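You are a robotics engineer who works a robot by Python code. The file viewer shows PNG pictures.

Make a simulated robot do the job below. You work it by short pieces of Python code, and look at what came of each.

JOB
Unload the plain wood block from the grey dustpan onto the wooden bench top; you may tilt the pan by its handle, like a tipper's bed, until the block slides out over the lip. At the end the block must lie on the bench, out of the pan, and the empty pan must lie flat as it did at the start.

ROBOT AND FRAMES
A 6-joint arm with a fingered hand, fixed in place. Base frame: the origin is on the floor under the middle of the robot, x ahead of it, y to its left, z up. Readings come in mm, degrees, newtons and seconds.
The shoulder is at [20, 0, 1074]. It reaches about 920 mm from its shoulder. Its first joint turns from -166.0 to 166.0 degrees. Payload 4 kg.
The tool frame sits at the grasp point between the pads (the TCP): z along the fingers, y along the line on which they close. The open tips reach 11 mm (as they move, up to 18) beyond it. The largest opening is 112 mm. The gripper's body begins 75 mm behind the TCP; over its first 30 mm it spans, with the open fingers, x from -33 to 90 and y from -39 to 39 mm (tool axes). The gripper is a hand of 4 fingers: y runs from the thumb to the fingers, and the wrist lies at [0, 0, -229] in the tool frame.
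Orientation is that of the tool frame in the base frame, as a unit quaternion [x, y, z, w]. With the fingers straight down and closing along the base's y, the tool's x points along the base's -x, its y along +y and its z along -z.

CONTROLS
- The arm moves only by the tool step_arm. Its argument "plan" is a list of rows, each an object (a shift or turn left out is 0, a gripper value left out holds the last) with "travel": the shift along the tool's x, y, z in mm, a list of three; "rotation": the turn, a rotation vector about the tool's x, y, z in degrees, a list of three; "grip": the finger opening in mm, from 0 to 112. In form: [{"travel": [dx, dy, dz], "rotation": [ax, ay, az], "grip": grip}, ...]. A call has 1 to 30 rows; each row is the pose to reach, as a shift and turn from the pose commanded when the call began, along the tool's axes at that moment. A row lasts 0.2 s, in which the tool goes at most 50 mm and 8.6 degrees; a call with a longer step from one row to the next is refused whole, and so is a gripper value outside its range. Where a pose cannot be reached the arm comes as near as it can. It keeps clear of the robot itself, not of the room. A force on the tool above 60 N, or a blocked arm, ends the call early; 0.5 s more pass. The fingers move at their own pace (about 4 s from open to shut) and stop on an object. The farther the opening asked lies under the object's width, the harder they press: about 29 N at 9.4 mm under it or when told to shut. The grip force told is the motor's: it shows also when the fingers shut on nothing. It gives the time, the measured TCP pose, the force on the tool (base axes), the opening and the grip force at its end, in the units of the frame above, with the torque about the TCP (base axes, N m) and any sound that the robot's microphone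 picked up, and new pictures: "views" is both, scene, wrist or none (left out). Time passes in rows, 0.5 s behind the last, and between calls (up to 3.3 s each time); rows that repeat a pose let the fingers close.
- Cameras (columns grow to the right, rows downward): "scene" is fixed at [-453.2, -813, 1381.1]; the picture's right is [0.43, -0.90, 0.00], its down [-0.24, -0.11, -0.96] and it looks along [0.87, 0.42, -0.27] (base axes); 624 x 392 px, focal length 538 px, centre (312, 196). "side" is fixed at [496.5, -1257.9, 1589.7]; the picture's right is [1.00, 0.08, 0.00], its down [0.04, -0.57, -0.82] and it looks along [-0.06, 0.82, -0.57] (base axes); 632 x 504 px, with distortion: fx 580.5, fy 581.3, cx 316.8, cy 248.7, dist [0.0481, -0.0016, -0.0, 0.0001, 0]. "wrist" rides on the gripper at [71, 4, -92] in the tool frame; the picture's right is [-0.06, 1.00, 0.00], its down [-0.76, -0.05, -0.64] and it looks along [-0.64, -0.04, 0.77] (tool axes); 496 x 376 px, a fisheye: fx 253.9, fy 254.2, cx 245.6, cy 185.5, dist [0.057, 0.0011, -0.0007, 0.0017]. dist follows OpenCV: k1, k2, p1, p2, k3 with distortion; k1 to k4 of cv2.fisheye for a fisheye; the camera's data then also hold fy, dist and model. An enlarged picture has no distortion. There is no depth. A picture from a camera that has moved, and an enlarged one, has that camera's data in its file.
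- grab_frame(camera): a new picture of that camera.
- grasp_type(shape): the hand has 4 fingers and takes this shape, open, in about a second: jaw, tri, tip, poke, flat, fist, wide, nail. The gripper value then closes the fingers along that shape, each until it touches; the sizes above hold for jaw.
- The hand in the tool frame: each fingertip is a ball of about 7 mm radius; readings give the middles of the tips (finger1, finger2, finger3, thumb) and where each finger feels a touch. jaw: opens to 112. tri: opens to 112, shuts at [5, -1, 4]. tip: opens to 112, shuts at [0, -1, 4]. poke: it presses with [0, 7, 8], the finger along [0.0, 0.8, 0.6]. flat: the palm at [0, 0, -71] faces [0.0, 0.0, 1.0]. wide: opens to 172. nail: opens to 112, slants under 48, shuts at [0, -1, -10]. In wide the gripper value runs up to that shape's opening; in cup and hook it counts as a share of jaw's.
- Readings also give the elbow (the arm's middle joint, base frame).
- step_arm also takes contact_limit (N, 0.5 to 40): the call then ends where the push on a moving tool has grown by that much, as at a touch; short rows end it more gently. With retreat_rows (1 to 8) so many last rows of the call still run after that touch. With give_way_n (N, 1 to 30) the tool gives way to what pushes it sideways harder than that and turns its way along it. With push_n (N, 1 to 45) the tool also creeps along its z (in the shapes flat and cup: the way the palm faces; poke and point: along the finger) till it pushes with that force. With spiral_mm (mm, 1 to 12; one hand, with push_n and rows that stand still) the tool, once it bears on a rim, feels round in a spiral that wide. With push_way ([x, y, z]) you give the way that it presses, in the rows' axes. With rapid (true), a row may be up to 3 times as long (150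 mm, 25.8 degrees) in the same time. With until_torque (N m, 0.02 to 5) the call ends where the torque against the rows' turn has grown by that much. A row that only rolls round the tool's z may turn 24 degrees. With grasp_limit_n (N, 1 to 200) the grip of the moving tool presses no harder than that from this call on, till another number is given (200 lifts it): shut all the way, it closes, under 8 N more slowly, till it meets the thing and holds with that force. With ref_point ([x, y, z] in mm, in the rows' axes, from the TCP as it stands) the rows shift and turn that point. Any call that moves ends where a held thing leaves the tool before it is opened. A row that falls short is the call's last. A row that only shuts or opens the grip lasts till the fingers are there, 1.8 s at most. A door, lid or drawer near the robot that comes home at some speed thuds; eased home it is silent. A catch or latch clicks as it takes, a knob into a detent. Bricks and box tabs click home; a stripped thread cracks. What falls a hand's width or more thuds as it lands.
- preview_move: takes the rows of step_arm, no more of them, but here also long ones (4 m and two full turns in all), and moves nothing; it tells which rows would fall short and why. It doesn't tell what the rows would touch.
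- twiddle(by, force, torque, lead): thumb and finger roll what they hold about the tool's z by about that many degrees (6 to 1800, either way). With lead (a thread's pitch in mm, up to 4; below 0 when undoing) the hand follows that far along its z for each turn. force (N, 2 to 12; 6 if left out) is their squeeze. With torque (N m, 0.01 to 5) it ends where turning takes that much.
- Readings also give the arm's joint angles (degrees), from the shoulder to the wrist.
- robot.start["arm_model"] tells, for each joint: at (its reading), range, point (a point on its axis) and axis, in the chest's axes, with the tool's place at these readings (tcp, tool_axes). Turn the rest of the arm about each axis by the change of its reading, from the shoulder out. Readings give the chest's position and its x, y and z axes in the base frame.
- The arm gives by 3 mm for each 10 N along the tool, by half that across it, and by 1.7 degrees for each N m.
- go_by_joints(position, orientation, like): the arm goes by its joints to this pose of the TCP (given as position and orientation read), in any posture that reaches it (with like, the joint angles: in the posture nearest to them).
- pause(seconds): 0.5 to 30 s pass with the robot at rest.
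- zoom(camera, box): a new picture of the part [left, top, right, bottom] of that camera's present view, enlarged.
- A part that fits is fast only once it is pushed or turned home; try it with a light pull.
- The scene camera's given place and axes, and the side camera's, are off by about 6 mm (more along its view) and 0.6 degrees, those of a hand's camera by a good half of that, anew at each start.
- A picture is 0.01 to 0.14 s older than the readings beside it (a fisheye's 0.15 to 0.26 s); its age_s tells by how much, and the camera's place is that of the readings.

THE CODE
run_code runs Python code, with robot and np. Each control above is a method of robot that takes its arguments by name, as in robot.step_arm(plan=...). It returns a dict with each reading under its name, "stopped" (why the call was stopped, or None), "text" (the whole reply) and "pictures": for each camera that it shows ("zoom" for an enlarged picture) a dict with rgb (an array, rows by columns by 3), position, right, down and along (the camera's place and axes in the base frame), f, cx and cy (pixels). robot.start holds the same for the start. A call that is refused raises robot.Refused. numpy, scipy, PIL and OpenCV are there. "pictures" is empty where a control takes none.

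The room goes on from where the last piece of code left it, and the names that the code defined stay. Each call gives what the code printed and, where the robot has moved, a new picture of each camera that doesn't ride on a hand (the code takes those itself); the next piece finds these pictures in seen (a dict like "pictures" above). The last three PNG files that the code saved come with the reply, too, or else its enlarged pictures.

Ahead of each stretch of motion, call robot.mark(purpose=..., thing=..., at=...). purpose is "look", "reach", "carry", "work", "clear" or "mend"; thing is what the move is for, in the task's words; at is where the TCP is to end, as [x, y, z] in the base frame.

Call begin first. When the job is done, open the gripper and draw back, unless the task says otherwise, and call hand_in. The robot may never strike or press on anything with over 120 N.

Request:
begin()

```text
The code runs in /workdir/runs/start0.
t: 0.0
position: [13.0, -326.3, 1272.6]
orientation: [0.0, 1.0, 0.0, 0.001]
force: [-0.3, 0.6, 0.2]
moment: [0.0, -0.03, -0.03]
width: 112.0
finger_force: 0.1
shape: jaw
fingertips: [[19.1, 62.3, 4.9], [0.2, 61.7, 4.7], [-19.1, 61.2, 5.6], [0.2, -64.3, 3.0]]
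joint angles: [85.5, -0.8, 0.0, 90.4, 26.8, 90.3, 157.7]
elbow: [22.3, -31.7, 1465.2]
chest position: [0.3, -0.1, 1074.5]
chest axes: [[1.0, 0.0, 0.0], [0.0, 1.0, 0.0], [0.0, 0.0, 1.0]]
at 0 s; pictures: scene, side
```

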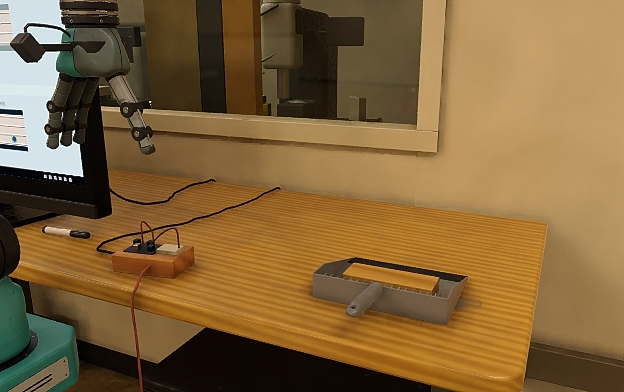

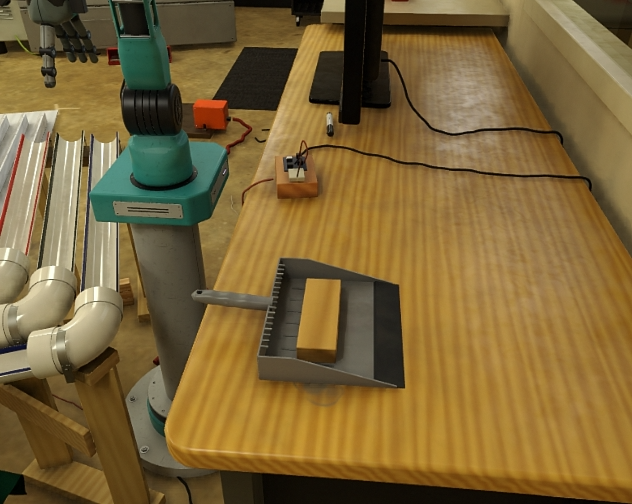

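```python
import json
print(robot.start.keys())
print(robot.start['arm_model'])
for k,v in robot.start['pictures'].items():
    print(k,{a:b for a,b in v.items() if a!='rgb'})
z1=robot.zoom(camera='scene',box=[295,230,485,350])
z2=robot.zoom(camera='side',box=[180,230,420,420])
from PIL import Image
for n,z in (('z1',z1),('z2',z2)):
    p=z['pictures']['zoom']
    print({a:b for a,b in p.items() if a!='rgb'},p['rgb'].shape)
    Image.fromarray(p['rgb']).save(n+'.png')
w=robot.grab_frame(camera='wrist')
Image.fromarray(w['pictures']['wrist']['rgb']).save('w.png')
print({a:b for a,b in w['pictures']['wrist'].items() if a!='rgb'})
```

```text
dict_keys(['stopped', 'text', 't', 'position', 'orientation', 'force', 'moment', 'width', 'finger_force', 'shape', 'fingertips', 'joint angles', 'elbow', 'chest position', 'chest axes', 'pictures', 'arm_model'])
{'at': [85.45, -0.78, 0.0, 90.44, 26.8, 90.29, 157.74], 'range': [[-164.0, 164.0], [-84.0, 118.0], [0.0, 0.0], [2.0, 147.0], [-84.0, 84.0], [-115.0, 115.0], [-172.0, 172.0]], 'point': [[20.0, 0.0, -164.7], [20.0, 0.0, 0.0], [19.9, 1.6, 116.5], [22.5, -31.8, 388.9], [40.3, -254.8, 427.5], [10.9, -326.7, 428.0], [11.0, -326.7, 358.0]], 'axis': [[0.0, 0.0, -1.0], [0.9969, 0.0793, 0.0], [0.0, 0.0, 0.0], [0.9969, 0.0793, 0.0], [0.0005, -0.0059, -1.0], [0.9255, -0.3786, 0.0027], [0.0024, -0.0012, -1.0]], 'slides': [False, False, False, False, False, False, False], 'tcp': [11.4, -326.9, 199.2], 'tool_axes': [[-1.0, -0.0001, -0.0024], [-0.0001, 1.0, -0.0012], [0.0024, -0.0012, -1.0]]}
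scene {'position': array([-453.2, -813. , 1381.1]), 'right': array([ 0.4319, -0.9019,  0.    ]), 'down': array([-0.2394, -0.1146, -0.9641]), 'along': array([ 0.8696,  0.4164, -0.2654]), 'f': 538.5, 'cx': 312.0, 'cy': 196.0, 'age_s': 0.105}
wrist {'position': array([ -59.7, -323.1, 1366. ]), 'right': array([0.0637, 0.998 , 0.    ]), 'down': array([ 0.7628, -0.0487,  0.6448]), 'along': array([ 0.6435, -0.0411, -0.7644]), 'f': 253.9, 'cx': 245.6, 'cy': 185.5, 'fy': 254.2, 'dist': array([ 0.057 ,  0.0011, -0.0007,  0.0017]), 'model': 'fisheye', 'age_s': 0.247}
side {'position': array([  496.5, -1257.9,  1589.7]), 'right': array([0.997 , 0.0773, 0.    ]), 'down': array([ 0.0444, -0.5726, -0.8186]), 'along': array([-0.0633,  0.8162, -0.5743]), 'f': 580.5, 'cx': 316.8, 'cy': 248.7, 'fy': 581.3, 'dist': array([ 0.0481, -0.0016, -0.    ,  0.0001,  0.    ]), 'model': 'radial', 'age_s': 0.121}
{'position': array([-453.2, -813. , 1381.1]), 'right': array([ 0.4319, -0.9019,  0.    ]), 'down': array([-0.2394, -0.1146, -0.9641]), 'along': array([ 0.8696,  0.4164, -0.2654]), 'f': 1759.1, 'cx': 57.2, 'cy': -111.1, 'age_s': 0.105} (392, 624, 3)
{'position': array([  496.5, -1257.9,  1589.7]), 'right': array([0.997 , 0.0773, 0.    ]), 'down': array([ 0.0444, -0.5726, -0.8186]), 'along': array([-0.0633,  0.8162, -0.5743]), 'f': 1532.4, 'cx': 360.0, 'cy': 51.8, 'age_s': 0.121} (504, 632, 3)
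{'position': array([ -59.7, -323.1, 1366. ]), 'right': array([0.0637, 0.998 , 0.    ]), 'down': array([ 0.7628, -0.0487,  0.6448]), 'along': array([ 0.6435, -0.0411, -0.7644]), 'f': 253.9, 'cx': 245.6, 'cy': 185.5, 'fy': 254.2, 'dist': array([ 0.057 ,  0.0011, -0.0007,  0.0017]), 'model': 'fisheye', 'age_s': 0.247}
at 0 s; pictures: z1.png, z2.png, w.png
```

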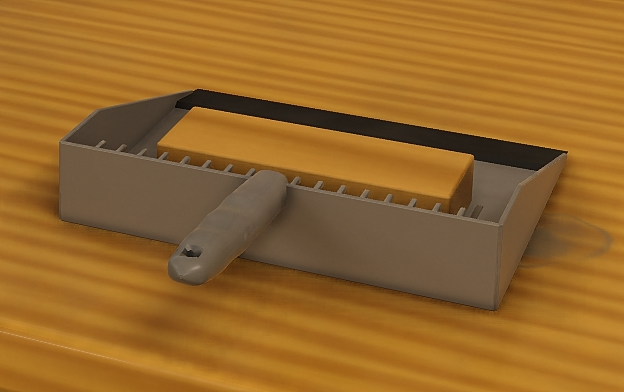

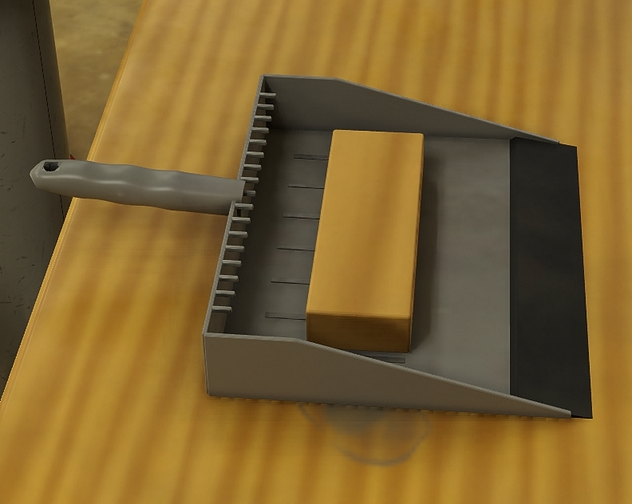

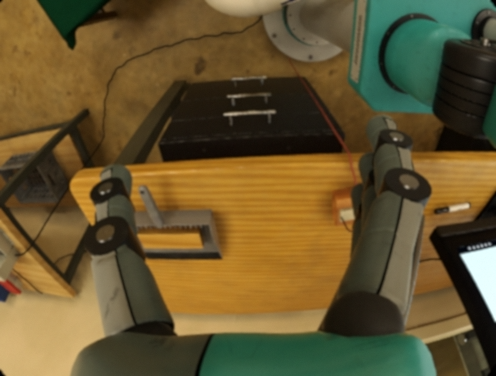

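```python
def ray(p,uv):
    d=np.array(p['along'])+np.array(p['right'])*(uv[0]-p['cx'])/p['f']+np.array(p['down'])*(uv[1]-p['cy'])/p.get('fy',p['f'])
    return np.array(p['position']),d/np.linalg.norm(d)
def tri(*obs):
    A=np.zeros((3,3));b=np.zeros(3);rs=[]
    for p,uv in obs:
        o,d=ray(p,uv);M=np.eye(3)-np.outer(d,d);A+=M;b+=M@o;rs.append((o,M))
    X=np.linalg.solve(A,b)
    return X,[round(np.linalg.norm(M@(X-o)),1) for o,M in rs]
def onz(p,uv,z):
    o,d=ray(p,uv);return o+d*(z-o[2])/d[2]
def proj(p,X):
    v=np.array(X)-p['position'];a=v@p['along']
    return np.array([p['cx']+p['f']*(v@p['right'])/a,p['cy']+p.get('fy',p['f'])*(v@p['down'])/a])
np.set_printoptions(precision=1,suppress=True)
P1=z1['pictures']['zoom'];P2=z2['pictures']['zoom']
pts={'backtop+':((61,142),(263,75)),'backtop-':((500,226),(204,335)),'backbot-':((495,309),(208,394)),'lip+':((197,89),(577,146)),'lip-':((567,152),(592,417)),'hole':((190,250),(51,166)),
'blk back+':((158,143),(333,130)),'blk front+':((194,107),(423,134)),'blk front-':((474,155),(412,317)),'blk back-':((449,198),(306,313)),'handle root':((272,172),(243,186))}
for k,(a,b) in pts.items(): print(k,*tri((P1,a),(P2,b)))
z3=robot.zoom(camera='scene',box=[330,270,410,325])
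z4=robot.zoom(camera='side',box=[185,260,290,345])
z5=robot.zoom(camera='wrist',box=[110,170,240,270])
for n,z in (('z3',z3),('z4',z4),('z5',z5)):
    p=z['pictures']['zoom']
    Image.fromarray(p['rgb']).save(n+'.png')
```

```text
backtop+ [ 366.3 -424.2  983.1] [np.float64(2.3), np.float64(2.3)]
backtop- [ 365.8 -667.7  983.8] [np.float64(2.6), np.float64(2.6)]
backbot- [ 365.6 -668.4  937.9] [np.float64(2.7), np.float64(2.7)]
lip+ [ 581.6 -423.4  935.7] [np.float64(3.3), np.float64(3.3)]
lip- [ 580.8 -666.7  936.9] [np.float64(3.4), np.float64(3.4)]
hole [ 252.2 -545.9  996. ] [np.float64(2.4), np.float64(2.4)]
blk back+ [ 417.4 -462.   969.1] [np.float64(2.8), np.float64(2.8)]
blk front+ [ 476.7 -461.2  968.9] [np.float64(2.9), np.float64(2.9)]
blk front- [ 478.1 -630.5  969.6] [np.float64(2.9), np.float64(2.9)]
blk back- [ 417.7 -630.9  968.8] [np.float64(3.1), np.float64(3.1)]
handle root [ 370.1 -546.2  987.6] [np.float64(2.1), np.float64(2.1)]
at 0 s; pictures: z3.png, z4.png, z5.png
```

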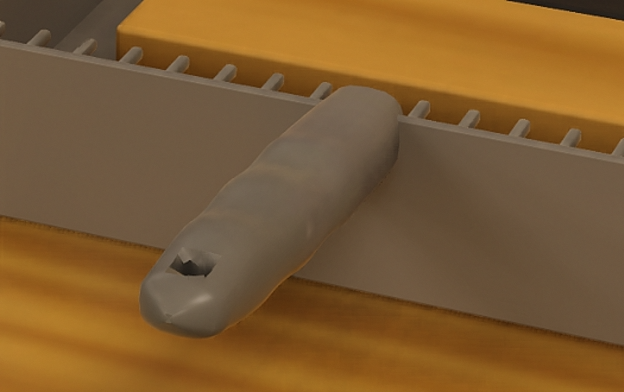

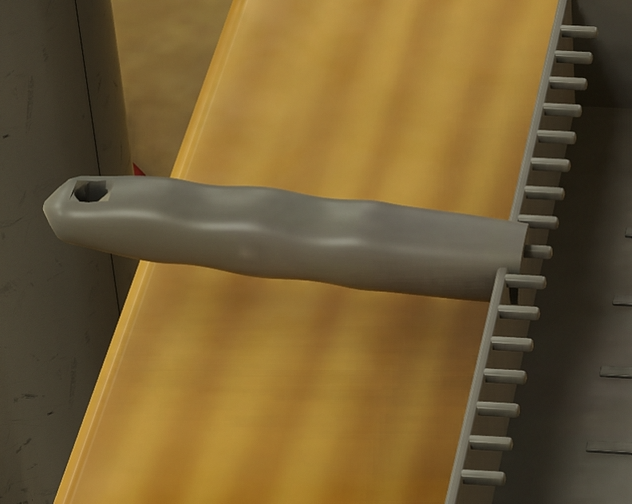

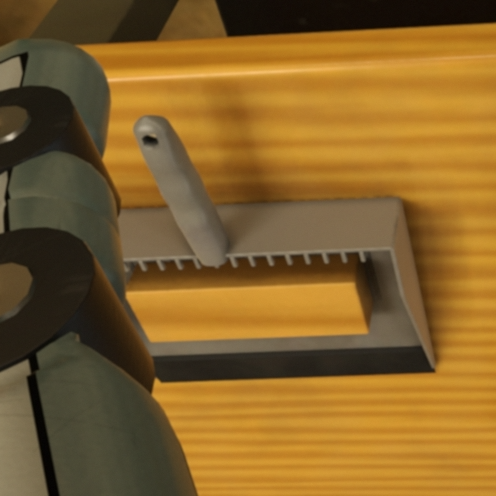

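```python
P3=z3['pictures']['zoom'];P4=z4['pictures']['zoom'];P5=z5['pictures']['zoom']
print('tip',tri((P3,(168,320)),(P4,(43,207))))
print('hole',tri((P3,(191,263)),(P4,(91,190))), tri((P3,(191,263)),(P4,(91,190)),(P5,(149,139))))
print('backtop+',tri((P1,(61,142)),(P2,(263,75)),(P5,(392,248))))
print('lip+',tri((P1,(197,89)),(P2,(577,146)),(P5,(436,371))))
print('backbot+',tri((P1,(60,219)),(P5,(400,199))))
# silhouettes of handle
def ony(p,uv,y):
    o,d=ray(p,uv);return o+d*(y-o[1])/d[1]
for a,b in [((160,177),(160,263)),((215,185),(215,268)),((260,188),(260,277)),((315,198),(315,280)),((380,202),(380,291)),((480,217),(480,300))]:
    A=ony(P4,a,-546);B=ony(P4,b,-546);o,d=ray(P4,a)
    print((A+B)/2,np.linalg.norm(np.cross(A-B,d)))
import cv2
S=robot.start['pictures']['side'];C=robot.start['pictures']['scene']
def und(p,uv):
    K=np.array([[p['f'],0,p['cx']],[0,p['fy'],p['cy']],[0,0,1]])
    if p['model']=='fisheye':
        return cv2.fisheye.undistortPoints(np.array([[uv]],float),K,p['dist'],P=K)[0,0]
    return cv2.undistortPoints(np.array([[uv]],float),K,p['dist'],P=K)[0,0]
for uv in [(170,420),(205,310),(260,160),(300,472),(630,492),(630,255),(560,140)]:
    print(uv,onz(S,und(S,uv),936))
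for uv in [(548,222),(300,193)]: print(onz(C,uv,936))
print(robot.start['text'])
```

```text
tip (array([ 238.3, -546.6,  989.2]), [np.float64(1.9), np.float64(1.9)])
hole (array([ 252.3, -546.2,  995.9]), [np.float64(2.0), np.float64(2.0)]) (array([ 251.8, -549.5,  998.6]), [np.float64(4.0), np.float64(2.4), np.float64(3.2)])
backtop+ (array([ 365.8, -428.6,  986.5]), [np.float64(4.9), np.float64(2.6), np.float64(3.9)])
lip+ (array([ 579.6, -428.6,  939.8]), [np.float64(5.9), np.float64(3.5), np.float64(4.2)])
backbot+ (array([ 360.1, -428.1,  945.3]), [np.float64(4.0), np.float64(4.0)])
[ 269.5 -546.   983.6] 23.678954538239978
[ 284.6 -546.   982.2] 22.836673689301502
[ 297.  -546.   980.9] 24.501645852746687
[ 312.1 -546.   979.6] 22.547323925836974
[ 329.9 -546.   978. ] 24.481697168320853
[ 357.3 -546.   975.6] 22.800246680962264
(170, 420) [ 255.  -752.5  936. ]
(205, 310) [ 248.8 -524.4  936. ]
(260, 160) [253.   44.7 936. ]
(300, 472) [ 441.2 -818.8  936. ]
(630, 492) [ 842.5 -810.7  936. ]
(630, 255) [1021.  -303.5  936. ]
(560, 140) [1025.4  217.8  936. ]
[1041.2 -790.7  936. ]
[1021.1  -64.7  936. ]
t: 0.0
position: [13.0, -326.3, 1272.6]
orientation: [0.0, 1.0, 0.0, 0.001]
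force: [-0.3, 0.6, 0.2]
moment: [0.0, -0.03, -0.03]
width: 112.0
finger_force: 0.1
shape: jaw
fingertips: [[19.1, 62.3, 4.9], [0.2, 61.7, 4.7], [-19.1, 61.2, 5.6], [0.2, -64.3, 3.0]]
joint angles: [85.5, -0.8, 0.0, 90.4, 26.8, 90.3, 157.7]
elbow: [22.3, -31.7, 1465.2]
chest position: [0.3, -0.1, 1074.5]
chest axes: [[1.0, 0.0, 0.0], [0.0, 1.0, 0.0], [0.0, 0.0, 1.0]]
at 0 s; pictures: none, as the robot has not moved
```

```python
z6=robot.zoom(camera='scene',box=[0,0,200,170])
z7=robot.zoom(camera='side',box=[0,0,130,100])
for n,z in (('z6',z6),('z7',z7)):
    Image.fromarray(z['pictures']['zoom']['rgb']).save(n+'.png')
from scipy.spatial.transform import Rotation as R
from scipy.optimize import least_squares
AM=robot.start['arm_model'];chest=np.array(robot.start['chest position'])
def fk(q,full=False):
    Rm=np.eye(3);t=np.zeros(3);pts=[]
    for i in range(7):
        a=np.array(AM['axis'][i]);p=np.array(AM['point'][i])
        pts.append(Rm@p+t+chest)
        if np.linalg.norm(a)<.5: continue
        Ri=R.from_rotvec(a/np.linalg.norm(a)*np.radians(q[i]-AM['at'][i])).as_matrix()
        t=t+Rm@(p-Ri@p);Rm=Rm@Ri
    P=Rm@np.array(AM['tcp'])+t+chest;O=Rm@np.array(AM['tool_axes']).T
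    return (P,O,pts) if full else (P,O)
idx=[0,1,3,4,5,6];lo=np.array([AM['range'][i][0] for i in idx]);hi=np.array([AM['range'][i][1] for i in idx])
def ik(P,O,q0):
    def f(x):
        q=np.zeros(7);q[idx]=x;p,o=fk(q)
        return np.r_[p-P,300*R.from_matrix(o@O.T).as_rotvec()]
    s=least_squares(f,np.clip(np.array(q0)[idx],lo+.01,hi-.01),bounds=(lo,hi))
    q=np.zeros(7);q[idx]=s.x
    return q,np.linalg.norm(s.fun)
Rx=lambda a:R.from_euler('x',a,degrees=True).as_matrix()
Ry=lambda a:R.from_euler('y',a,degrees=True).as_matrix()
Rz=lambda a:R.from_euler('z',a,degrees=True).as_matrix()
D=np.diag([-1.,1,-1])
G=np.array([305,-547,980.]);L=np.array([581,-547,936.])
for flip in (0,180):
  for roll in (0,20,30,40,50):
    for lean in (5,-10):
        O=Ry(lean)@Rx(-roll)@D@Rz(flip)
        q0=np.array(AM['at']);q0[6]-=flip
        q,e=ik(G,O,q0);s=f'flip{flip} roll{roll} lean{lean} {q} {e:.0f} |'
        for th in (15,25,35,45):
            q,e=ik(L+[70,0,0]+Ry(th)@(G-L),Ry(th)@O,q);s+=f' {th}:{e:.0f}(el {q[3]:.0f})'
        print(s,q)
```

```text
flip0 roll0 lean5 [ 54.1  67.5   0.   26.6  73.2  85.8 142.9] 0 | 15:84(el 45) 25:138(el 46) 35:190(el 44) 45:243(el 47) [ 32.8  54.2   0.   46.9  84.   53.3 144.8]
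flip0 roll0 lean-10 [ 58.7  73.1   0.   12.2  84.   98.7 127.6] 13 | 15:35(el 31) 25:90(el 40) 35:148(el 45) 45:206(el 44) [ 36.1  51.9   0.   43.8  73.7  65.6 155.3]
flip0 roll20 lean5 [ 50.3  59.1   0.   44.6  49.6  65.  172. ] 64 | 15:32(el 38) 25:80(el 36) 35:129(el 39) 45:178(el 41) [ 29.9  57.    0.   41.5  84.   39.5 138.4]
flip0 roll20 lean-10 [ 54.6  75.7   0.    2.   84.   86.7 133.1] 68 | 15:0(el 19) 25:43(el 38) 35:95(el 37) 45:147(el 34) [ 31.2  56.9   0.   34.   83.5  49.3 142. ]
flip0 roll30 lean5 [ 47.5  59.2   0.   45.6  53.5  56.8 172. ] 89 | 15:5(el 34) 25:50(el 33) 35:96(el 36) 45:143(el 38) [ 28.6  59.    0.   37.9  84.   33.5 135.6]
flip0 roll30 lean-10 [ 51.3  75.    0.    2.   84.   78.5 137.6] 100 | 15:15(el 6) 25:17(el 34) 35:67(el 33) 45:116(el 30) [ 29.7  59.    0.   30.4  83.7  42.7 140. ]
flip0 roll40 lean5 [ 44.6  61.    0.   44.3  58.1  49.  172. ] 113 | 15:11(el 53) 25:20(el 29) 35:64(el 32) 45:107(el 34) [ 27.5  61.4   0.   33.5  84.   28.  132.8]
flip0 roll40 lean-10 [ 47.3  75.3   0.    2.   83.6  68.5 144.2] 130 | 15:38(el 2) 25:3(el 12) 35:38(el 29) 45:84(el 27) [ 28.4  61.    0.   27.3  82.9  36.4 139.3]
flip0 roll50 lean5 [ 41.5  65.4   0.   38.9  64.5  41.5 172. ] 136 | 15:36(el 53) 25:0(el 48) 35:31(el 27) 45:72(el 28) [ 26.4  64.5   0.   27.9  84.   22.7 129.9]
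flip0 roll50 lean-10 [ 43.4  77.9   0.    2.   78.5  56.1 156.8] 155 | 15:64(el 2) 25:25(el 2) 35:9(el 26) 45:53(el 25) [ 27.3  63.2   0.   24.6  81.5  30.2 139.2]
flip180 roll0 lean5 [59.2 53.   0.  57.7 13.6 71.4 18. ] 0 | 15:84(el 45) 25:138(el 46) 35:190(el 44) 45:243(el 47) [ 32.8  54.2   0.   46.9  84.   53.3 -35.2]
flip180 roll0 lean-10 [ 68.2  48.5   0.   67.9 -18.   58.6  37.7] 0 | 15:11(el 9) 25:57(el 6) 35:107(el 10) 45:165(el 15) [ 49.1  61.3   0.   15.1 -40.9 115.   78. ]
flip180 roll20 lean5 [54.3 43.1  0.  81.7 20.2 39.6 19.7] 0 | 15:32(el 38) 25:80(el 36) 35:129(el 39) 45:178(el 41) [ 29.9  57.    0.   41.5  84.   39.5 -41.6]
flip180 roll20 lean-10 [62.  38.9  0.  90.4  1.1 28.5 29.1] 0 | 15:0(el 52) 25:43(el 38) 35:95(el 37) 45:147(el 34) [ 31.2  56.9   0.   34.   83.5  49.3 -38. ]
flip180 roll30 lean5 [51.6 40.6  0.  90.9 24.  24.6 22.3] 0 | 15:5(el 34) 25:50(el 33) 35:96(el 36) 45:143(el 38) [ 28.6  59.    0.   37.9  84.   33.5 -44.4]
flip180 roll30 lean-10 [58.7 36.7  0.  98.8  7.8 13.7 30. ] 0 | 15:0(el 67) 25:17(el 34) 35:67(el 33) 45:116(el 30) [ 29.7  59.    0.   30.4  83.7  42.7 -40. ]
flip180 roll40 lean5 [48.8 39.8  0.  98.8 28.7 10.1 26.2] 0 | 15:0(el 61) 25:20(el 29) 35:64(el 32) 45:107(el 34) [ 27.5  61.4   0.   33.5  84.   28.  -47.2]
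flip180 roll40 lean-10 [ 55.1  36.3   0.  105.7  15.   -0.7  33.4] 0 | 15:0(el 77) 25:0(el 51) 35:38(el 29) 45:84(el 27) [ 28.3  61.    0.   27.3  82.9  36.4 -40.7]
flip180 roll50 lean5 [ 45.9  40.9   0.  105.1  35.   -3.8  31.8] 0 | 15:0(el 75) 25:0(el 48) 35:31(el 27) 45:72(el 28) [ 26.4  64.5   0.   27.9  84.   22.7 -50.1]
flip180 roll50 lean-10 [ 51.1  37.9   0.  111.1  24.  -14.1  39.7] 0 | 15:0(el 85) 25:0(el 67) 35:9(el 26) 45:53(el 25) [ 27.3  63.2   0.   24.6  81.5  30.2 -40.8]
at 0 s; pictures: z6.png, z7.png
```

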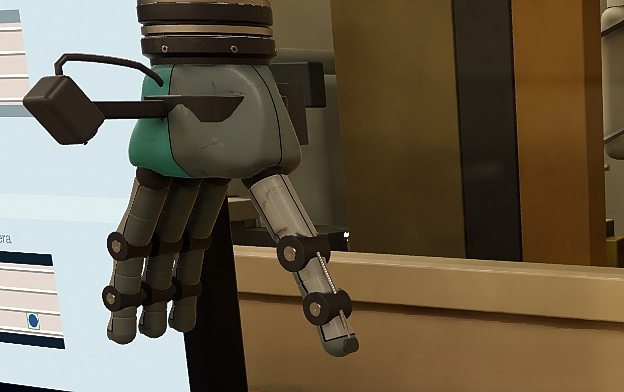

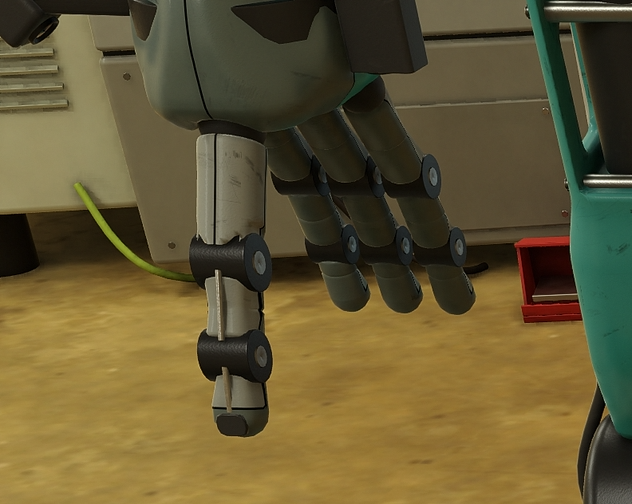

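```python
for uv in [(277,198),(317,197),(420,165),(590,185)]:
    print(uv,onz(S,und(S,uv),936))
for roll in (20,30,40,45):
  for rel in (0,10,20,30):
    O=Ry(5.3)@Rx(-roll)@Ry(-rel)@D@Rz(180)
    q0,e=ik(G,O,[55,40,0,95,15,10,30]);s=f'roll{roll} rel{rel} {q0} {e:.0f} |'
    for dx,dy in ((60,0),(60,60),(60,120)):
        q=q0;mx=None
        for th in range(0,60,2):
            q,e=ik(L+[dx,dy,0]+Ry(th)@(G-L),Ry(th)@O,q)
            if e>1:break
            mx=th
        s+=f' dy{dy}:{mx}'
    print(s)
z8=robot.zoom(camera='side',box=[330,340,420,400]);z9=robot.zoom(camera='side',box=[270,250,410,380])
for n,z in (('z8',z8),('z9',z9)):
    Image.fromarray(z['pictures']['zoom']['rgb']).save(n+'.png')
```

```text
(277, 198) [ 320.4 -139.1  936. ]
(317, 197) [ 409.3 -127.7  936. ]
(420, 165) [649.8  47.6 936. ]
(590, 185) [1029.6  -27.1  936. ]
roll20 rel0 [54.2 43.2  0.  81.4 20.6 39.8 19.4] 0 | dy0:8 dy60:14 dy120:16
roll20 rel10 [59.7 39.9  0.  87.6  6.5 32.6 23.2] 0 | dy0:14 dy60:18 dy120:22
roll20 rel20 [65.5 38.5  0.  91.9 -6.5 25.7 24.1] 0 | dy0:20 dy60:24 dy120:26
roll20 rel30 [ 71.4  38.9   0.   94.6 -18.9  19.6  23. ] 0 | dy0:24 dy60:28 dy120:32
roll30 rel0 [51.5 40.7  0.  90.7 24.3 24.8 22.1] 0 | dy0:14 dy60:18 dy120:22
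roll30 rel10 [57.  37.5  0.  96.6 11.4 17.4 22.7] 0 | dy0:20 dy60:24 dy120:26
roll30 rel20 [ 63.2  36.1   0.  100.5  -1.5  10.7  20.7] 0 | dy0:24 dy60:28 dy120:32
roll30 rel30 [ 69.7  36.6   0.  102.7 -14.6   5.5  16.8] 0 | dy0:30 dy60:32 dy120:36
roll40 rel0 [48.7 39.9  0.  98.6 29.  10.3 26. ] 0 | dy0:20 dy60:24 dy120:26
roll40 rel10 [ 54.3  36.7   0.  104.2  16.6   2.1  23.9] 0 | dy0:26 dy60:30 dy120:32
roll40 rel20 [ 61.   35.2   0.  107.9   3.1  -4.6  18.9] 0 | dy0:30 dy60:34 dy120:36
roll40 rel30 [ 68.2  35.8   0.  109.7 -11.6  -9.1  11.7] 0 | dy0:34 dy60:38 dy120:40
roll45 rel0 [ 47.3  40.2   0.  102.   31.9   3.2  28.5] 0 | dy0:24 dy60:28 dy120:28
roll45 rel10 [ 53.   36.9   0.  107.6  19.5  -5.4  25.3] 0 | dy0:30 dy60:34 dy120:34
roll45 rel20 [ 59.8  35.4   0.  111.2   5.4 -12.4  18.6] 0 | dy0:34 dy60:38 dy120:40
roll45 rel30 [ 67.5  35.9   0.  112.7 -10.4 -16.6   9.3] 0 | dy0:36 dy60:40 dy120:44
at 0 s; pictures: z8.png, z9.png
```

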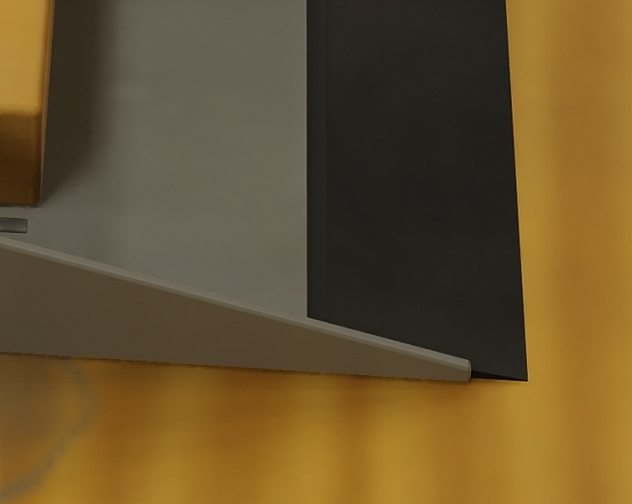

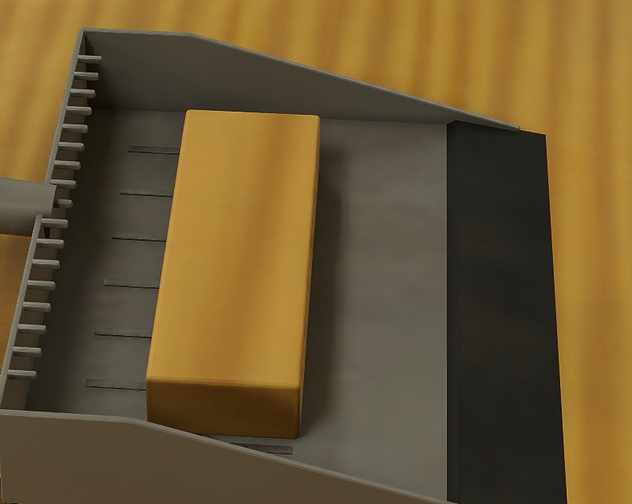

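```python
H=np.array([295,-547.5,981.5])
OG=Ry(5.3)@Rx(-44)@Ry(-20)@D@Rz(180)
PG=H+5*OG[:,2]
PRE=PG-65*OG[:,2]
qpre,e=ik(PRE,OG,[60,35,0,111,5,-12,18]);print(qpre,e,PRE)
cmdP=np.array(robot.start['position']);cmdO=R.from_quat(robot.start['orientation']).as_matrix()
def rows(poses,grips=None):
    out=[]
    for i,(P,O) in enumerate(poses):
        r={'travel':[float(v) for v in cmdO.T@(P-cmdP)],'rotation':[float(v) for v in R.from_matrix(cmdO.T@O).as_rotvec(degrees=True)]}
        if grips is not None:r['grip']=float(grips[i])
        out.append(r)
    return out
def steps(poses):
    pp=[(cmdP,cmdO)]+list(poses)
    return max(np.linalg.norm(a[0]-b[0]) for a,b in zip(pp,pp[1:])),max(np.degrees(R.from_matrix(a[1].T@b[1]).magnitude()) for a,b in zip(pp,pp[1:]))
def ease(n,k=0.25):
    t=(np.arange(n)+.5)/n;v=np.minimum(1,np.minimum(t,1-t)/k);return np.cumsum(v)/v.sum()
q0=np.array(AM['at']);poses=[]
off=cmdP-fk(q0)[0]
for s in ease(30,0.18):
    P,O,pt=fk(q0+(qpre-q0)*s,True);O=R.from_matrix(O).as_matrix();poses.append((P+off*(1-s),O))
    print(P,O[:,2].round(2)*100,pt[5],pt[3])
poses[-1]=(PRE,OG)
print(steps(poses))
plan=rows(poses,[46]*30)
print(robot.preview_move(plan=plan)['text'])
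```

```text
[ 60.7  25.7   0.  118.6   4.5  -9.4  18. ] 3.239841000891151e-12 [ 278.3 -508.3 1023.8]
[  11.8 -328.4 1272.6] [  -0.   -0. -100.] [  11.9 -327.7 1501.4] [  22.9  -32.6 1463.3]
[  12.  -332.7 1269.3] [  -1.   -1. -100.] [  14.  -330.2 1498.1] [  23.2  -34.6 1463.2]
[  12.7 -339.9 1263.8] [  -2.   -2. -100.] [  17.6 -334.4 1492.5] [  23.8  -37.9 1462.9]
[  13.9 -349.7 1256.1] [  -4.   -4. -100.] [  22.7 -340.1 1484.5] [  24.8  -42.6 1462.4]
[  16.1 -362.3 1246.3] [  -6.   -7. -100.] [  29.5 -346.9 1474.2] [  26.1  -48.5 1461.6]
[  19.7 -377.  1234.7] [ -8. -10. -99.] [  37.8 -354.5 1461.7] [  28.   -55.6 1460.7]
[  24.3 -391.4 1223.2] [-10. -13. -99.] [  46.2 -361.4 1448.9] [  30.   -62.6 1459.5]
[  30.  -405.2 1211.8] [-11. -16. -98.] [  54.9 -367.6 1436.1] [  32.4  -69.6 1458.3]
[  36.6 -418.6 1200.4] [-12. -20. -97.] [  63.7 -373.2 1423.1] [  35.   -76.4 1456.9]
[  44.3 -431.4 1189.2] [-12. -23. -96.] [  72.6 -378.1 1409.9] [  37.8  -83.2 1455.4]
[  53.  -443.5 1178.1] [-12. -27. -96.] [  81.6 -382.2 1396.7] [  40.8  -89.8 1453.7]
[  62.6 -454.9 1167.1] [-12. -30. -95.] [  90.6 -385.7 1383.4] [  44.1  -96.3 1451.9]
[  73.1 -465.5 1156.2] [-12. -34. -93.] [  99.7 -388.5 1370.1] [  47.6 -102.7 1450. ]
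[  84.5 -475.2 1145.5] [-11. -37. -92.] [ 108.7 -390.6 1356.7] [  51.3 -109.  1447.9]
[  96.6 -484.  1134.9] [ -9. -40. -91.] [ 117.7 -392.1 1343.3] [  55.3 -115.2 1445.7]
[ 109.5 -491.9 1124.4] [ -7. -43. -90.] [ 126.7 -392.9 1329.9] [  59.4 -121.1 1443.4]
[ 122.9 -498.8 1114.1] [ -5. -46. -88.] [ 135.5 -393.  1316.6] [  63.8 -127.  1440.9]
[ 137.  -504.7 1104.1] [ -3. -49. -87.] [ 144.2 -392.4 1303.3] [  68.4 -132.6 1438.3]
[ 151.5 -509.5 1094.2] [ -1. -52. -86.] [ 152.8 -391.3 1290. ] [  73.1 -138.1 1435.6]
[ 166.4 -513.3 1084.6] [  2. -54. -84.] [ 161.1 -389.4 1276.9] [  78.  -143.5 1432.8]
[ 181.6 -515.9 1075.2] [  5. -56. -82.] [ 169.3 -387.  1263.8] [  83.2 -148.6 1429.8]
[ 196.9 -517.5 1066.1] [  9. -58. -81.] [ 177.2 -384.  1250.9] [  88.5 -153.6 1426.7]
[ 212.4 -518.  1057.4] [ 12. -60. -79.] [ 184.9 -380.5 1238.2] [  93.9 -158.3 1423.5]
[ 227.9 -517.4 1049. ] [ 16. -62. -77.] [ 192.4 -376.3 1225.5] [  99.5 -162.9 1420.2]
[ 243.4 -515.8 1040.9] [ 19. -63. -75.] [ 199.5 -371.7 1213.1] [ 105.3 -167.2 1416.7]
[ 256.1 -513.7 1034.5] [ 22. -64. -74.] [ 205.2 -367.4 1202.9] [ 110.2 -170.7 1413.7]
[ 265.9 -511.6 1029.7] [ 25. -65. -72.] [ 209.5 -363.8 1195. ] [ 114.1 -173.3 1411.4]
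[ 272.8 -509.9 1026.4] [ 26. -65. -71.] [ 212.5 -361.2 1189.5] [ 117.  -175.  1409.6]
[ 276.9 -508.7 1024.4] [ 27. -65. -71.] [ 214.2 -359.5 1186.1] [ 118.7 -176.1 1408.6]
[ 278.3 -508.3 1023.8] [ 28. -65. -70.] [ 214.8 -359.  1185. ] [ 119.2 -176.4 1408.2]
(np.float64(19.096652324493906), np.float64(8.078945069646311))
would fall short: row 27, 28 (row 27: joint 6 at its end (1 is at the shoulder); short by 7.0 mm and 199.0 degrees; another posture of the arm reaches the last pose)
fingertips at the last pose, as now bent (base frame): [[300.0, -552.0, 1067.0], [282.0, -557.0, 1064.0], [264.0, -562.0, 1061.0], [274.0, -465.0, 979.0]]
at 0 s; pictures: scene, side
```

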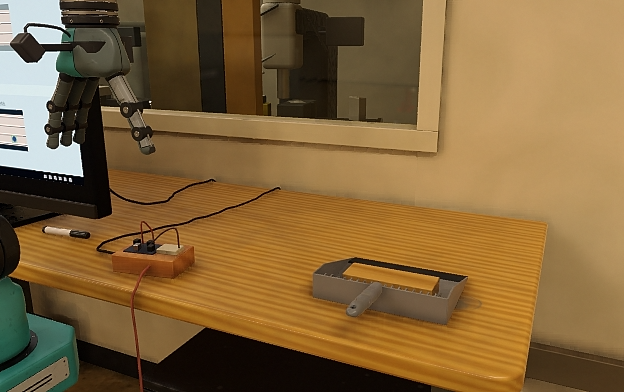

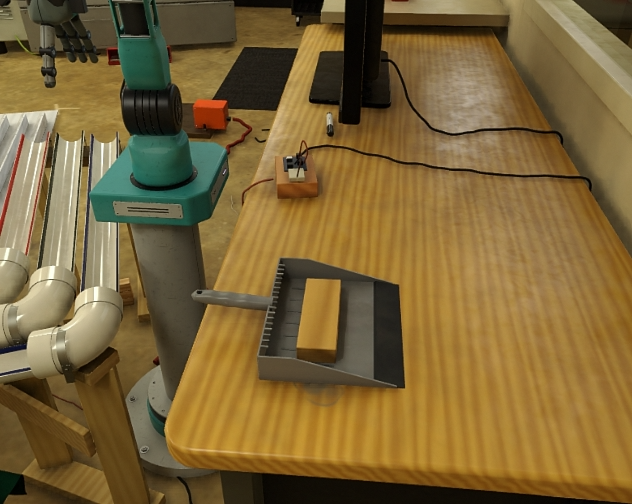

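```python
def rows(poses,grips=None):
    out=[];prev=np.zeros(3)
    for i,(P,O) in enumerate(poses):
        rv=R.from_matrix(cmdO.T@O).as_rotvec(degrees=True);n=np.linalg.norm(rv)
        if n>90:
            alt=rv*(n-360)/n
            if np.linalg.norm(alt-prev)<np.linalg.norm(rv-prev):rv=alt
        prev=rv
        r={'travel':[float(v) for v in cmdO.T@(P-cmdP)],'rotation':[float(v) for v in rv]}
        if grips is not None:r['grip']=float(grips[i])
        out.append(r)
    return out
plan=rows(poses,[46]*30)
print([np.round(r['rotation']) for r in plan[-6:]])
print(robot.preview_move(plan=plan)['text'])
full=[poses[i] for i in (5,10,15,20,25,29)]+[(PG,OG)]+[(L+[min(60,th*4),0,0]+Ry(th)@(PG-L),Ry(th)@OG) for th in (5,10,15,20,25,28,30,32,34,36,38)]
print(robot.preview_move(plan=rows(full))['text'])
```

```text
[array([  21.,   57., -163.]), array([  22.,   62., -167.]), array([  22.,   65., -171.]), array([  22.,   67., -173.]), array([  22.,   69., -174.]), array([  22.,   69., -175.])]
every row is in reach
fingertips at the last pose, as now bent (base frame): [[300.0, -552.0, 1067.0], [282.0, -557.0, 1064.0], [264.0, -562.0, 1061.0], [274.0, -465.0, 979.0]]
would fall short: row 17, 18 (row 17: the arm can't take that pose from this posture; short by 10.0 mm and 2.0 degrees; no clear posture reaches the last pose from here; it does with the tool turned by [-4.0, -10.0, 10.0] degrees about the base axes)
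fingertips at the last pose, as now bent (base frame): [[486.0, -595.0, 1165.0], [470.0, -599.0, 1173.0], [453.0, -604.0, 1182.0], [410.0, -508.0, 1111.0]]
at 0 s; pictures: scene, side
```

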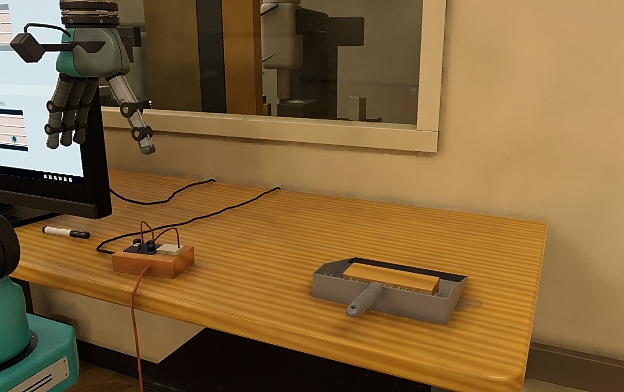

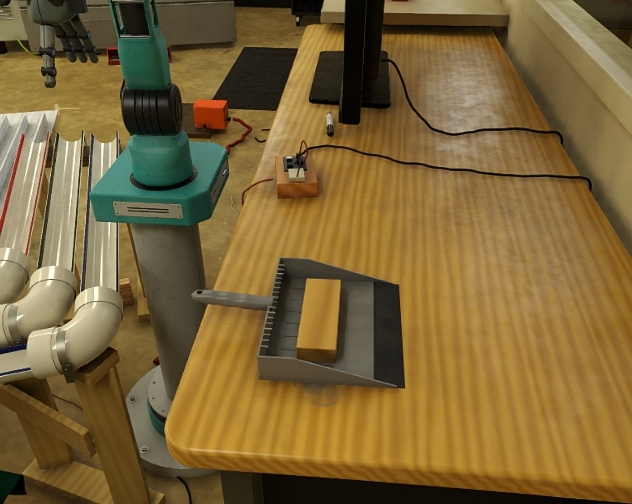

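```python
def go(poses,grips=None,**kw):
    global cmdP,cmdO
    r=robot.step_arm(plan=rows(poses,grips),**kw)
    print(r['text'])
    if r['stopped']:
        cmdP=np.array(r['position']);cmdO=R.from_quat(r['orientation']).as_matrix()
    else: cmdP,cmdO=poses[-1]
    return r
robot.mark(purpose='reach',thing='dustpan handle',at=[float(v) for v in PG])
r=go(poses,[46]*30,views='wrist')
Image.fromarray(r['pictures']['wrist']['rgb']).resize((992,752),Image.LANCZOS).save('w.png')
def zm(cam,box,n):
    p=robot.zoom(camera=cam,box=box)['pictures']['zoom'];Image.fromarray(p['rgb']).save(n+'.png');return p
A1=zm('scene',[280,220,440,330],'a1');A2=zm('side',[160,220,300,330],'a2')
```

```text
t: 6.4
position: [278.3, -509.0, 1025.6]
orientation: [0.919, 0.082, 0.118, 0.367]
force: [-0.7, 0.6, 0.7]
moment: [0.02, -0.01, 0.0]
width: 46.3
finger_force: 0.2
shape: jaw
fingertips: [[18.9, 29.9, 3.2], [0.1, 29.9, 3.7], [-19.0, 30.5, 3.9], [0.2, -31.5, 3.3]]
joint angles: [60.9, 25.6, 0.0, 118.7, 4.4, -9.5, 17.9]
elbow: [117.1, -175.6, 1409.9]
joints allow a turn about the tool's z of: [150.0, -190.0]
chest position: [0.3, -0.1, 1074.5]
chest axes: [[1.0, 0.0, 0.0], [0.0, 1.0, 0.0], [0.0, 0.0, 1.0]]
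at 6 s; pictures: scene, side, w.png, a1.png, a2.png
```

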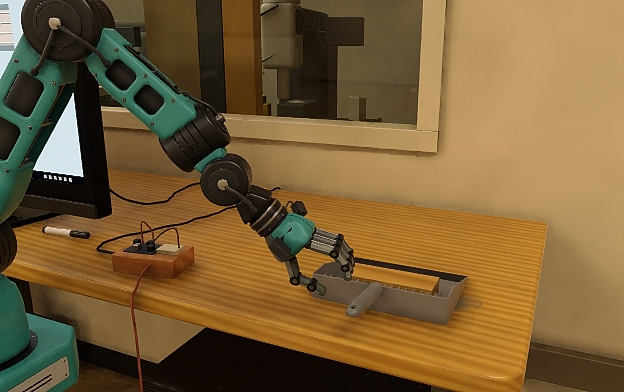

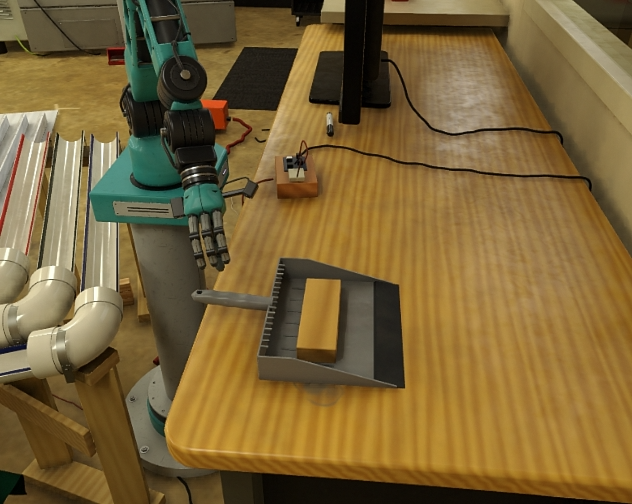

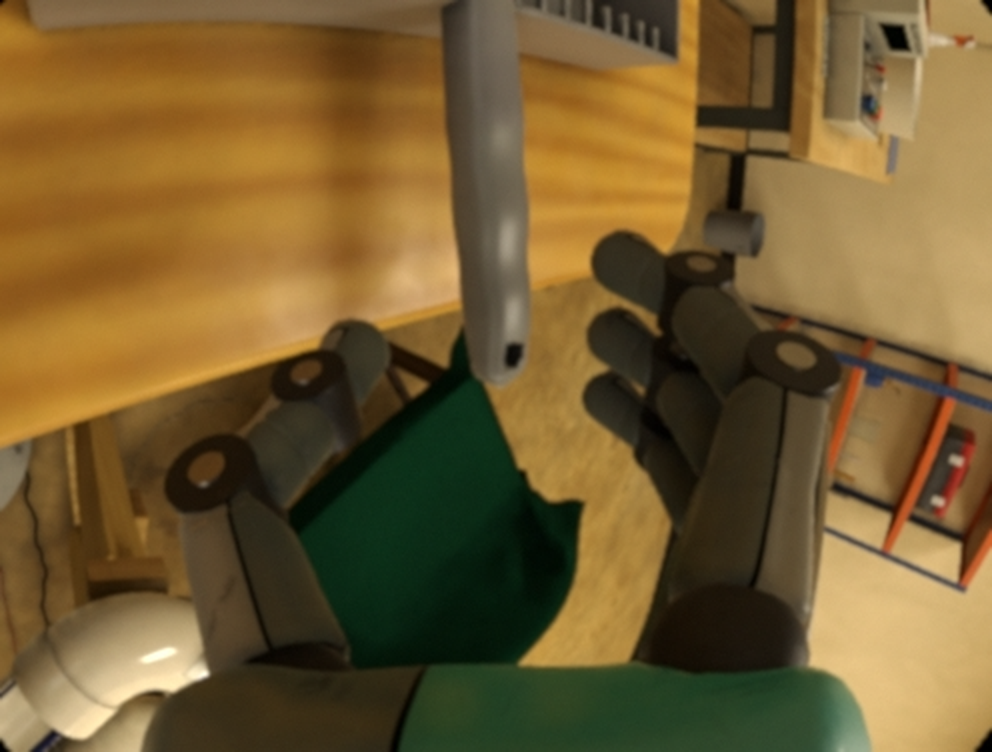

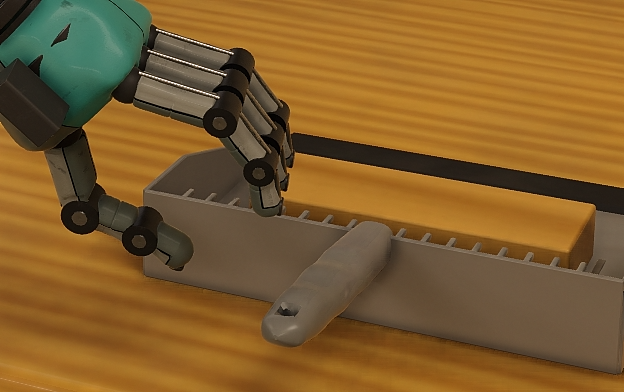

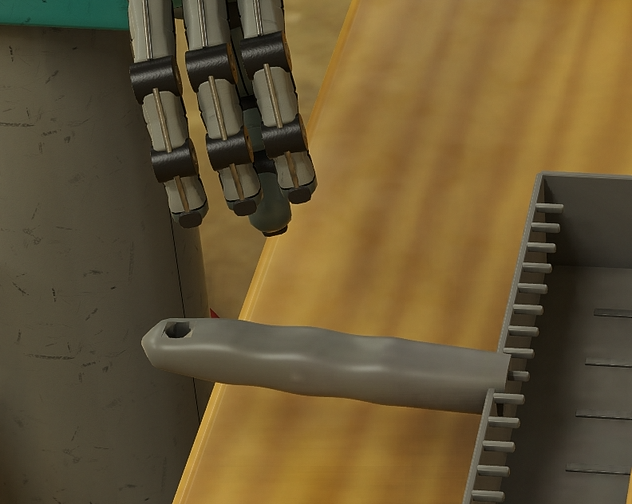

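```python
Pn=np.array(r['position']);On=R.from_quat(r['orientation']).as_matrix()
tips=[Pn+On@np.array(t) for t in r['fingertips']]
for t in tips: print(t,proj(A1,t),proj(A2,t))
th_,_=tri((A1,(175,250)),(A2,(270,213)));f3_,_=tri((A1,(267,201)),(A2,(188,205)))
print('thumb',th_,tips[3]-th_,'f3',f3_,tips[2]-f3_)
W=r['pictures']['wrist']
def wray(uv2): return und(W,((uv2[0]-.5)/2,(uv2[1]-.5)/2))
for nm,uv,t in (('thumb',(356,353),tips[3]),('f1',(625,264),tips[0]),('f2',(618,339),tips[1]),('f3',(610,400),tips[2])):
    print(nm,wray(uv),proj(W,t))
for nm,uv,X in (('hole',(514,354),[252.3,-546.2,995.9]),('mid',(489,180),[297,-546,981]),('root',(481,20),[357,-546,975.6]),('backtop-',(677,63),[365.8,-667.7,983.8]),('backbot+',(42,28),[365.8,-424,937])):
    o,d=ray(W,wray(uv));X=np.array(X,float);Y=o+d*((X-o)@d);print(nm,Y,Y-X,'tool',On.T@(Y-Pn))
# thumb knuckles in tool frame
for uv in ((140,240),(80,217)):
    o,d=ray(A1,uv);n=On[:,0];s=((Pn-10*n-o)@n)/(d@n);print(On.T@(o+s*d-Pn),o+s*d, 18*s/A1['f'])
```

```text
[ 299.2 -528.1 1047.1] [292.3 157.8] [306.8 183.3]
[ 281.3 -532.8 1043.8] [287.6 180.8] [254.3 196.7]
[ 263.1 -537.9 1041. ] [283.  203.9] [200.4 209.2]
[ 277.4 -488.5 1001.5] [191.3 253.6] [281.1 217.1]
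thumb [ 272.6 -483.8 1002.3] [ 4.8 -4.7 -0.8] f3 [ 258.1 -533.6 1041.8] [ 5.  -4.3 -0.8]
thumb [176.4 176.1] [180.8 172. ]
f1 [314.4 130. ] [318.4 127.5]
f2 [309.9 168.9] [313.3 164.5]
f3 [305.7 200. ] [310.5 195.1]
hole [ 256.9 -547.   994.1] [ 4.6 -0.8 -1.8] tool [-34.5   4.   41.1]
mid [ 312.6 -547.4  981.4] [15.6 -1.4  0.4] tool [16.8 -0.9 65.7]
root [ 363.8 -546.7  978.6] [ 6.8 -0.7  3. ] tool [65.6 -0.1 81.4]
backtop- [ 369.3 -666.4  982.9] [ 3.5  1.3 -0.9] tool [ 43.2  89.1 158.4]
backbot+ [ 367.5 -427.   937.3] [ 1.7 -3.   0.3] tool [  91.1 -114.3   33. ]
[-10.  -38.3 -20.2] [ 260.7 -470.7 1011.6] 8.194764053320693
[-10. -51. -46.] [ 252.7 -444.6 1021. ] 8.196764132808548
at 6 s; pictures: none, as the robot has not moved
```

```python
bias=np.array([5,-4.5,-.8])
H=np.array([298,-550.5,980.8]);L=np.array([586,-549.5,935.5])
PG=H+4.5*OG[:,2]-np.array([0,-.3,.8])
robot.mark(purpose='reach',thing='dustpan handle',at=[float(v) for v in PG])
ps=[(PRE+(PG-PRE)*s,OG) for s in ease(8,.4)]
r=go(ps+[ps[-1]],[46]*8+[12],views='wrist')
Image.fromarray(r['pictures']['wrist']['rgb']).resize((992,752),Image.LANCZOS).save('w.png')
A1=zm('scene',[295,230,485,350],'a1');A2=zm('side',[180,230,420,420],'a2')
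```

```text
t: 9.8
position: [299.0, -553.8, 976.0]
orientation: [0.919, 0.081, 0.119, 0.367]
force: [-0.2, -0.9, 0.1]
moment: [-0.02, 0.0, -0.04]
width: 10.0
finger_force: 10.7
shape: jaw
fingertips: [[18.8, 2.1, -1.8], [-0.1, 9.4, 1.6], [-18.7, 2.1, -0.6], [-0.2, -0.3, -2.8]]
touch: [[21.0, -1.4, -5.7], -, -, [1.6, -6.9, -21.5]]
joint angles: [61.3, 36.0, 0.0, 110.0, 4.2, -11.2, 17.7]
elbow: [140.6, -227.3, 1367.5]
joints allow a turn about the tool's z of: [150.0, -190.0]
chest position: [0.3, -0.1, 1074.5]
chest axes: [[1.0, 0.0, 0.0], [0.0, 1.0, 0.0], [0.0, 0.0, 1.0]]
at 10 s; pictures: scene, side, w.png, a1.png, a2.png
```

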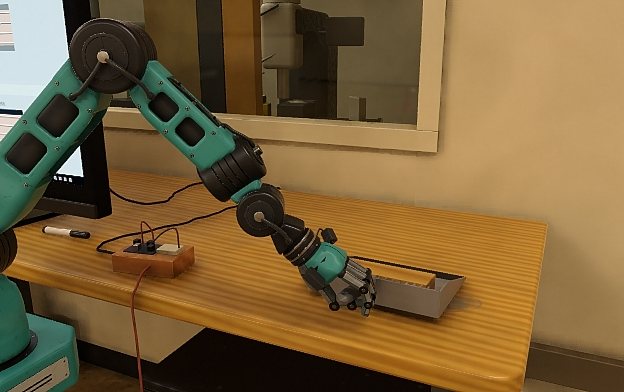

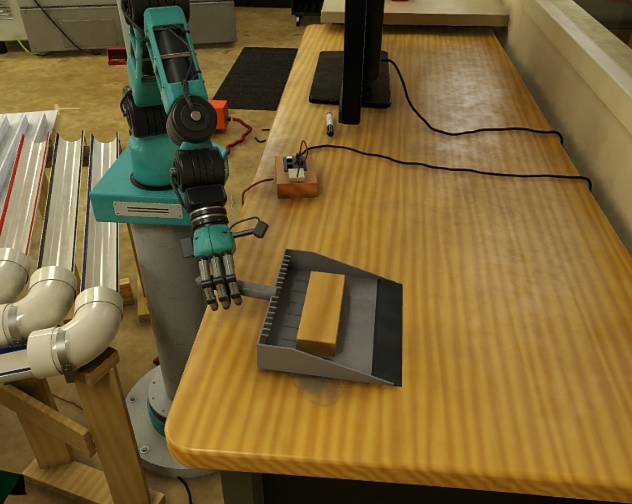

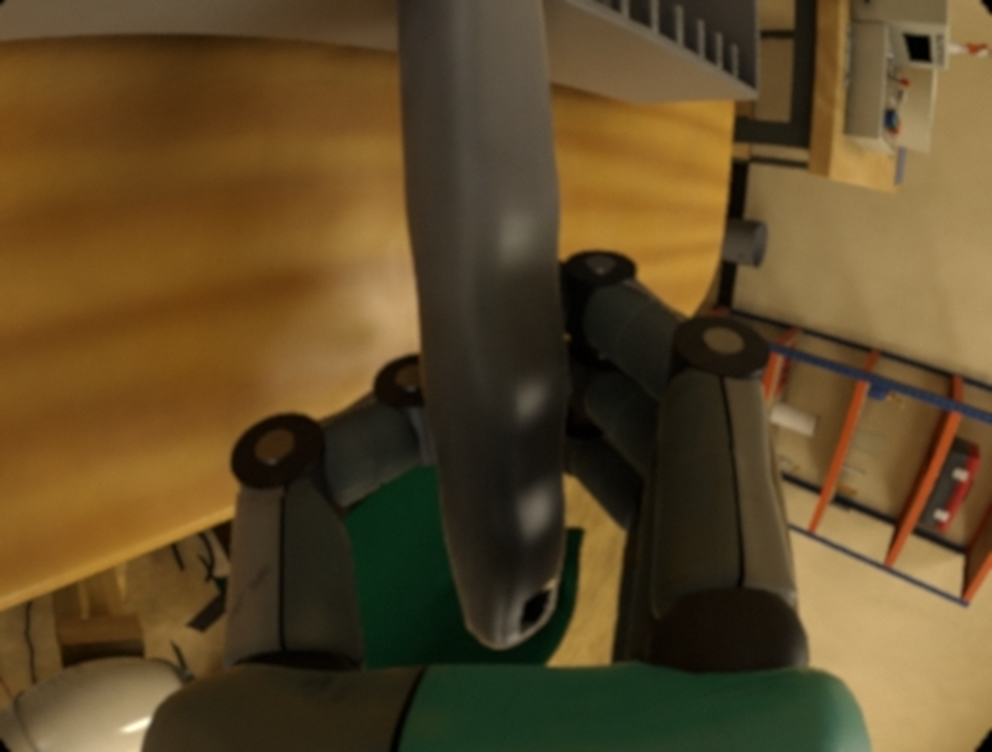

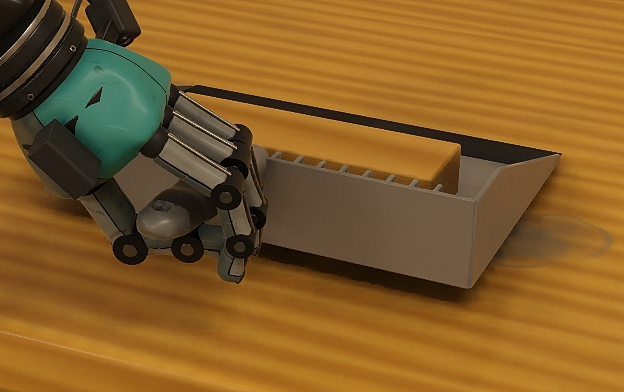

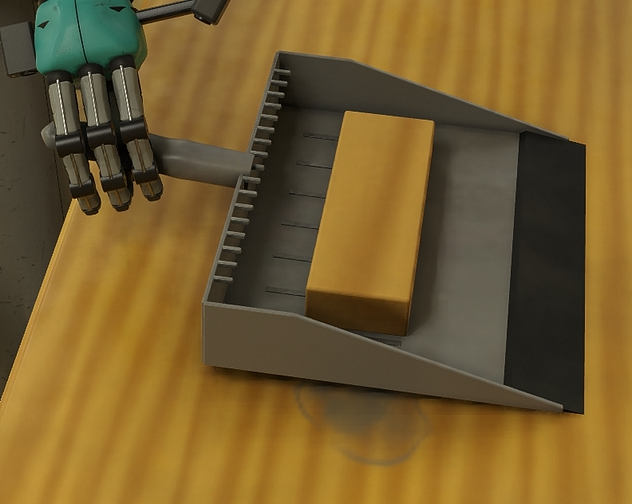

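```python
Pn=np.array(r['position']);On=R.from_quat(r['orientation']).as_matrix()
for k,(a,b) in {'backtop-':((475,200),(203,302)),'backbot-':((470,288),(205,365)),'lip+':((190,86),(585,144)),'lip-':((561,153),(583,413)),'tip':((155,224),(42,136))}.items():
    X,e=tri((A1,a),(A2,b));print(k,X+bias,e,On.T@(X+bias-Pn))
B1=zm('scene',[315,265,395,325],'b1');B2=zm('side',[185,255,285,325],'b2')
```

```text
backtop- [ 368.9 -659.4  995.3] [np.float64(2.6), np.float64(2.6)] [45.1 93.4 75.1]
backbot- [ 367.5 -660.4  947.3] [np.float64(2.9), np.float64(2.9)] [ 35.9  60.8 109.1]
lip+ [ 592.6 -421.   932.8] [np.float64(4.2), np.float64(4.2)] [ 305.9 -107.2   25. ]
lip- [ 580.9 -668.7  936.6] [np.float64(3.8), np.float64(3.8)] [236.8  72.4 181.4]
tip [ 249.7 -536.  1008. ] [np.float64(3.4), np.float64(3.4)] [-38.    6.4 -47.8]
at 10 s; pictures: b1.png, b2.png
```

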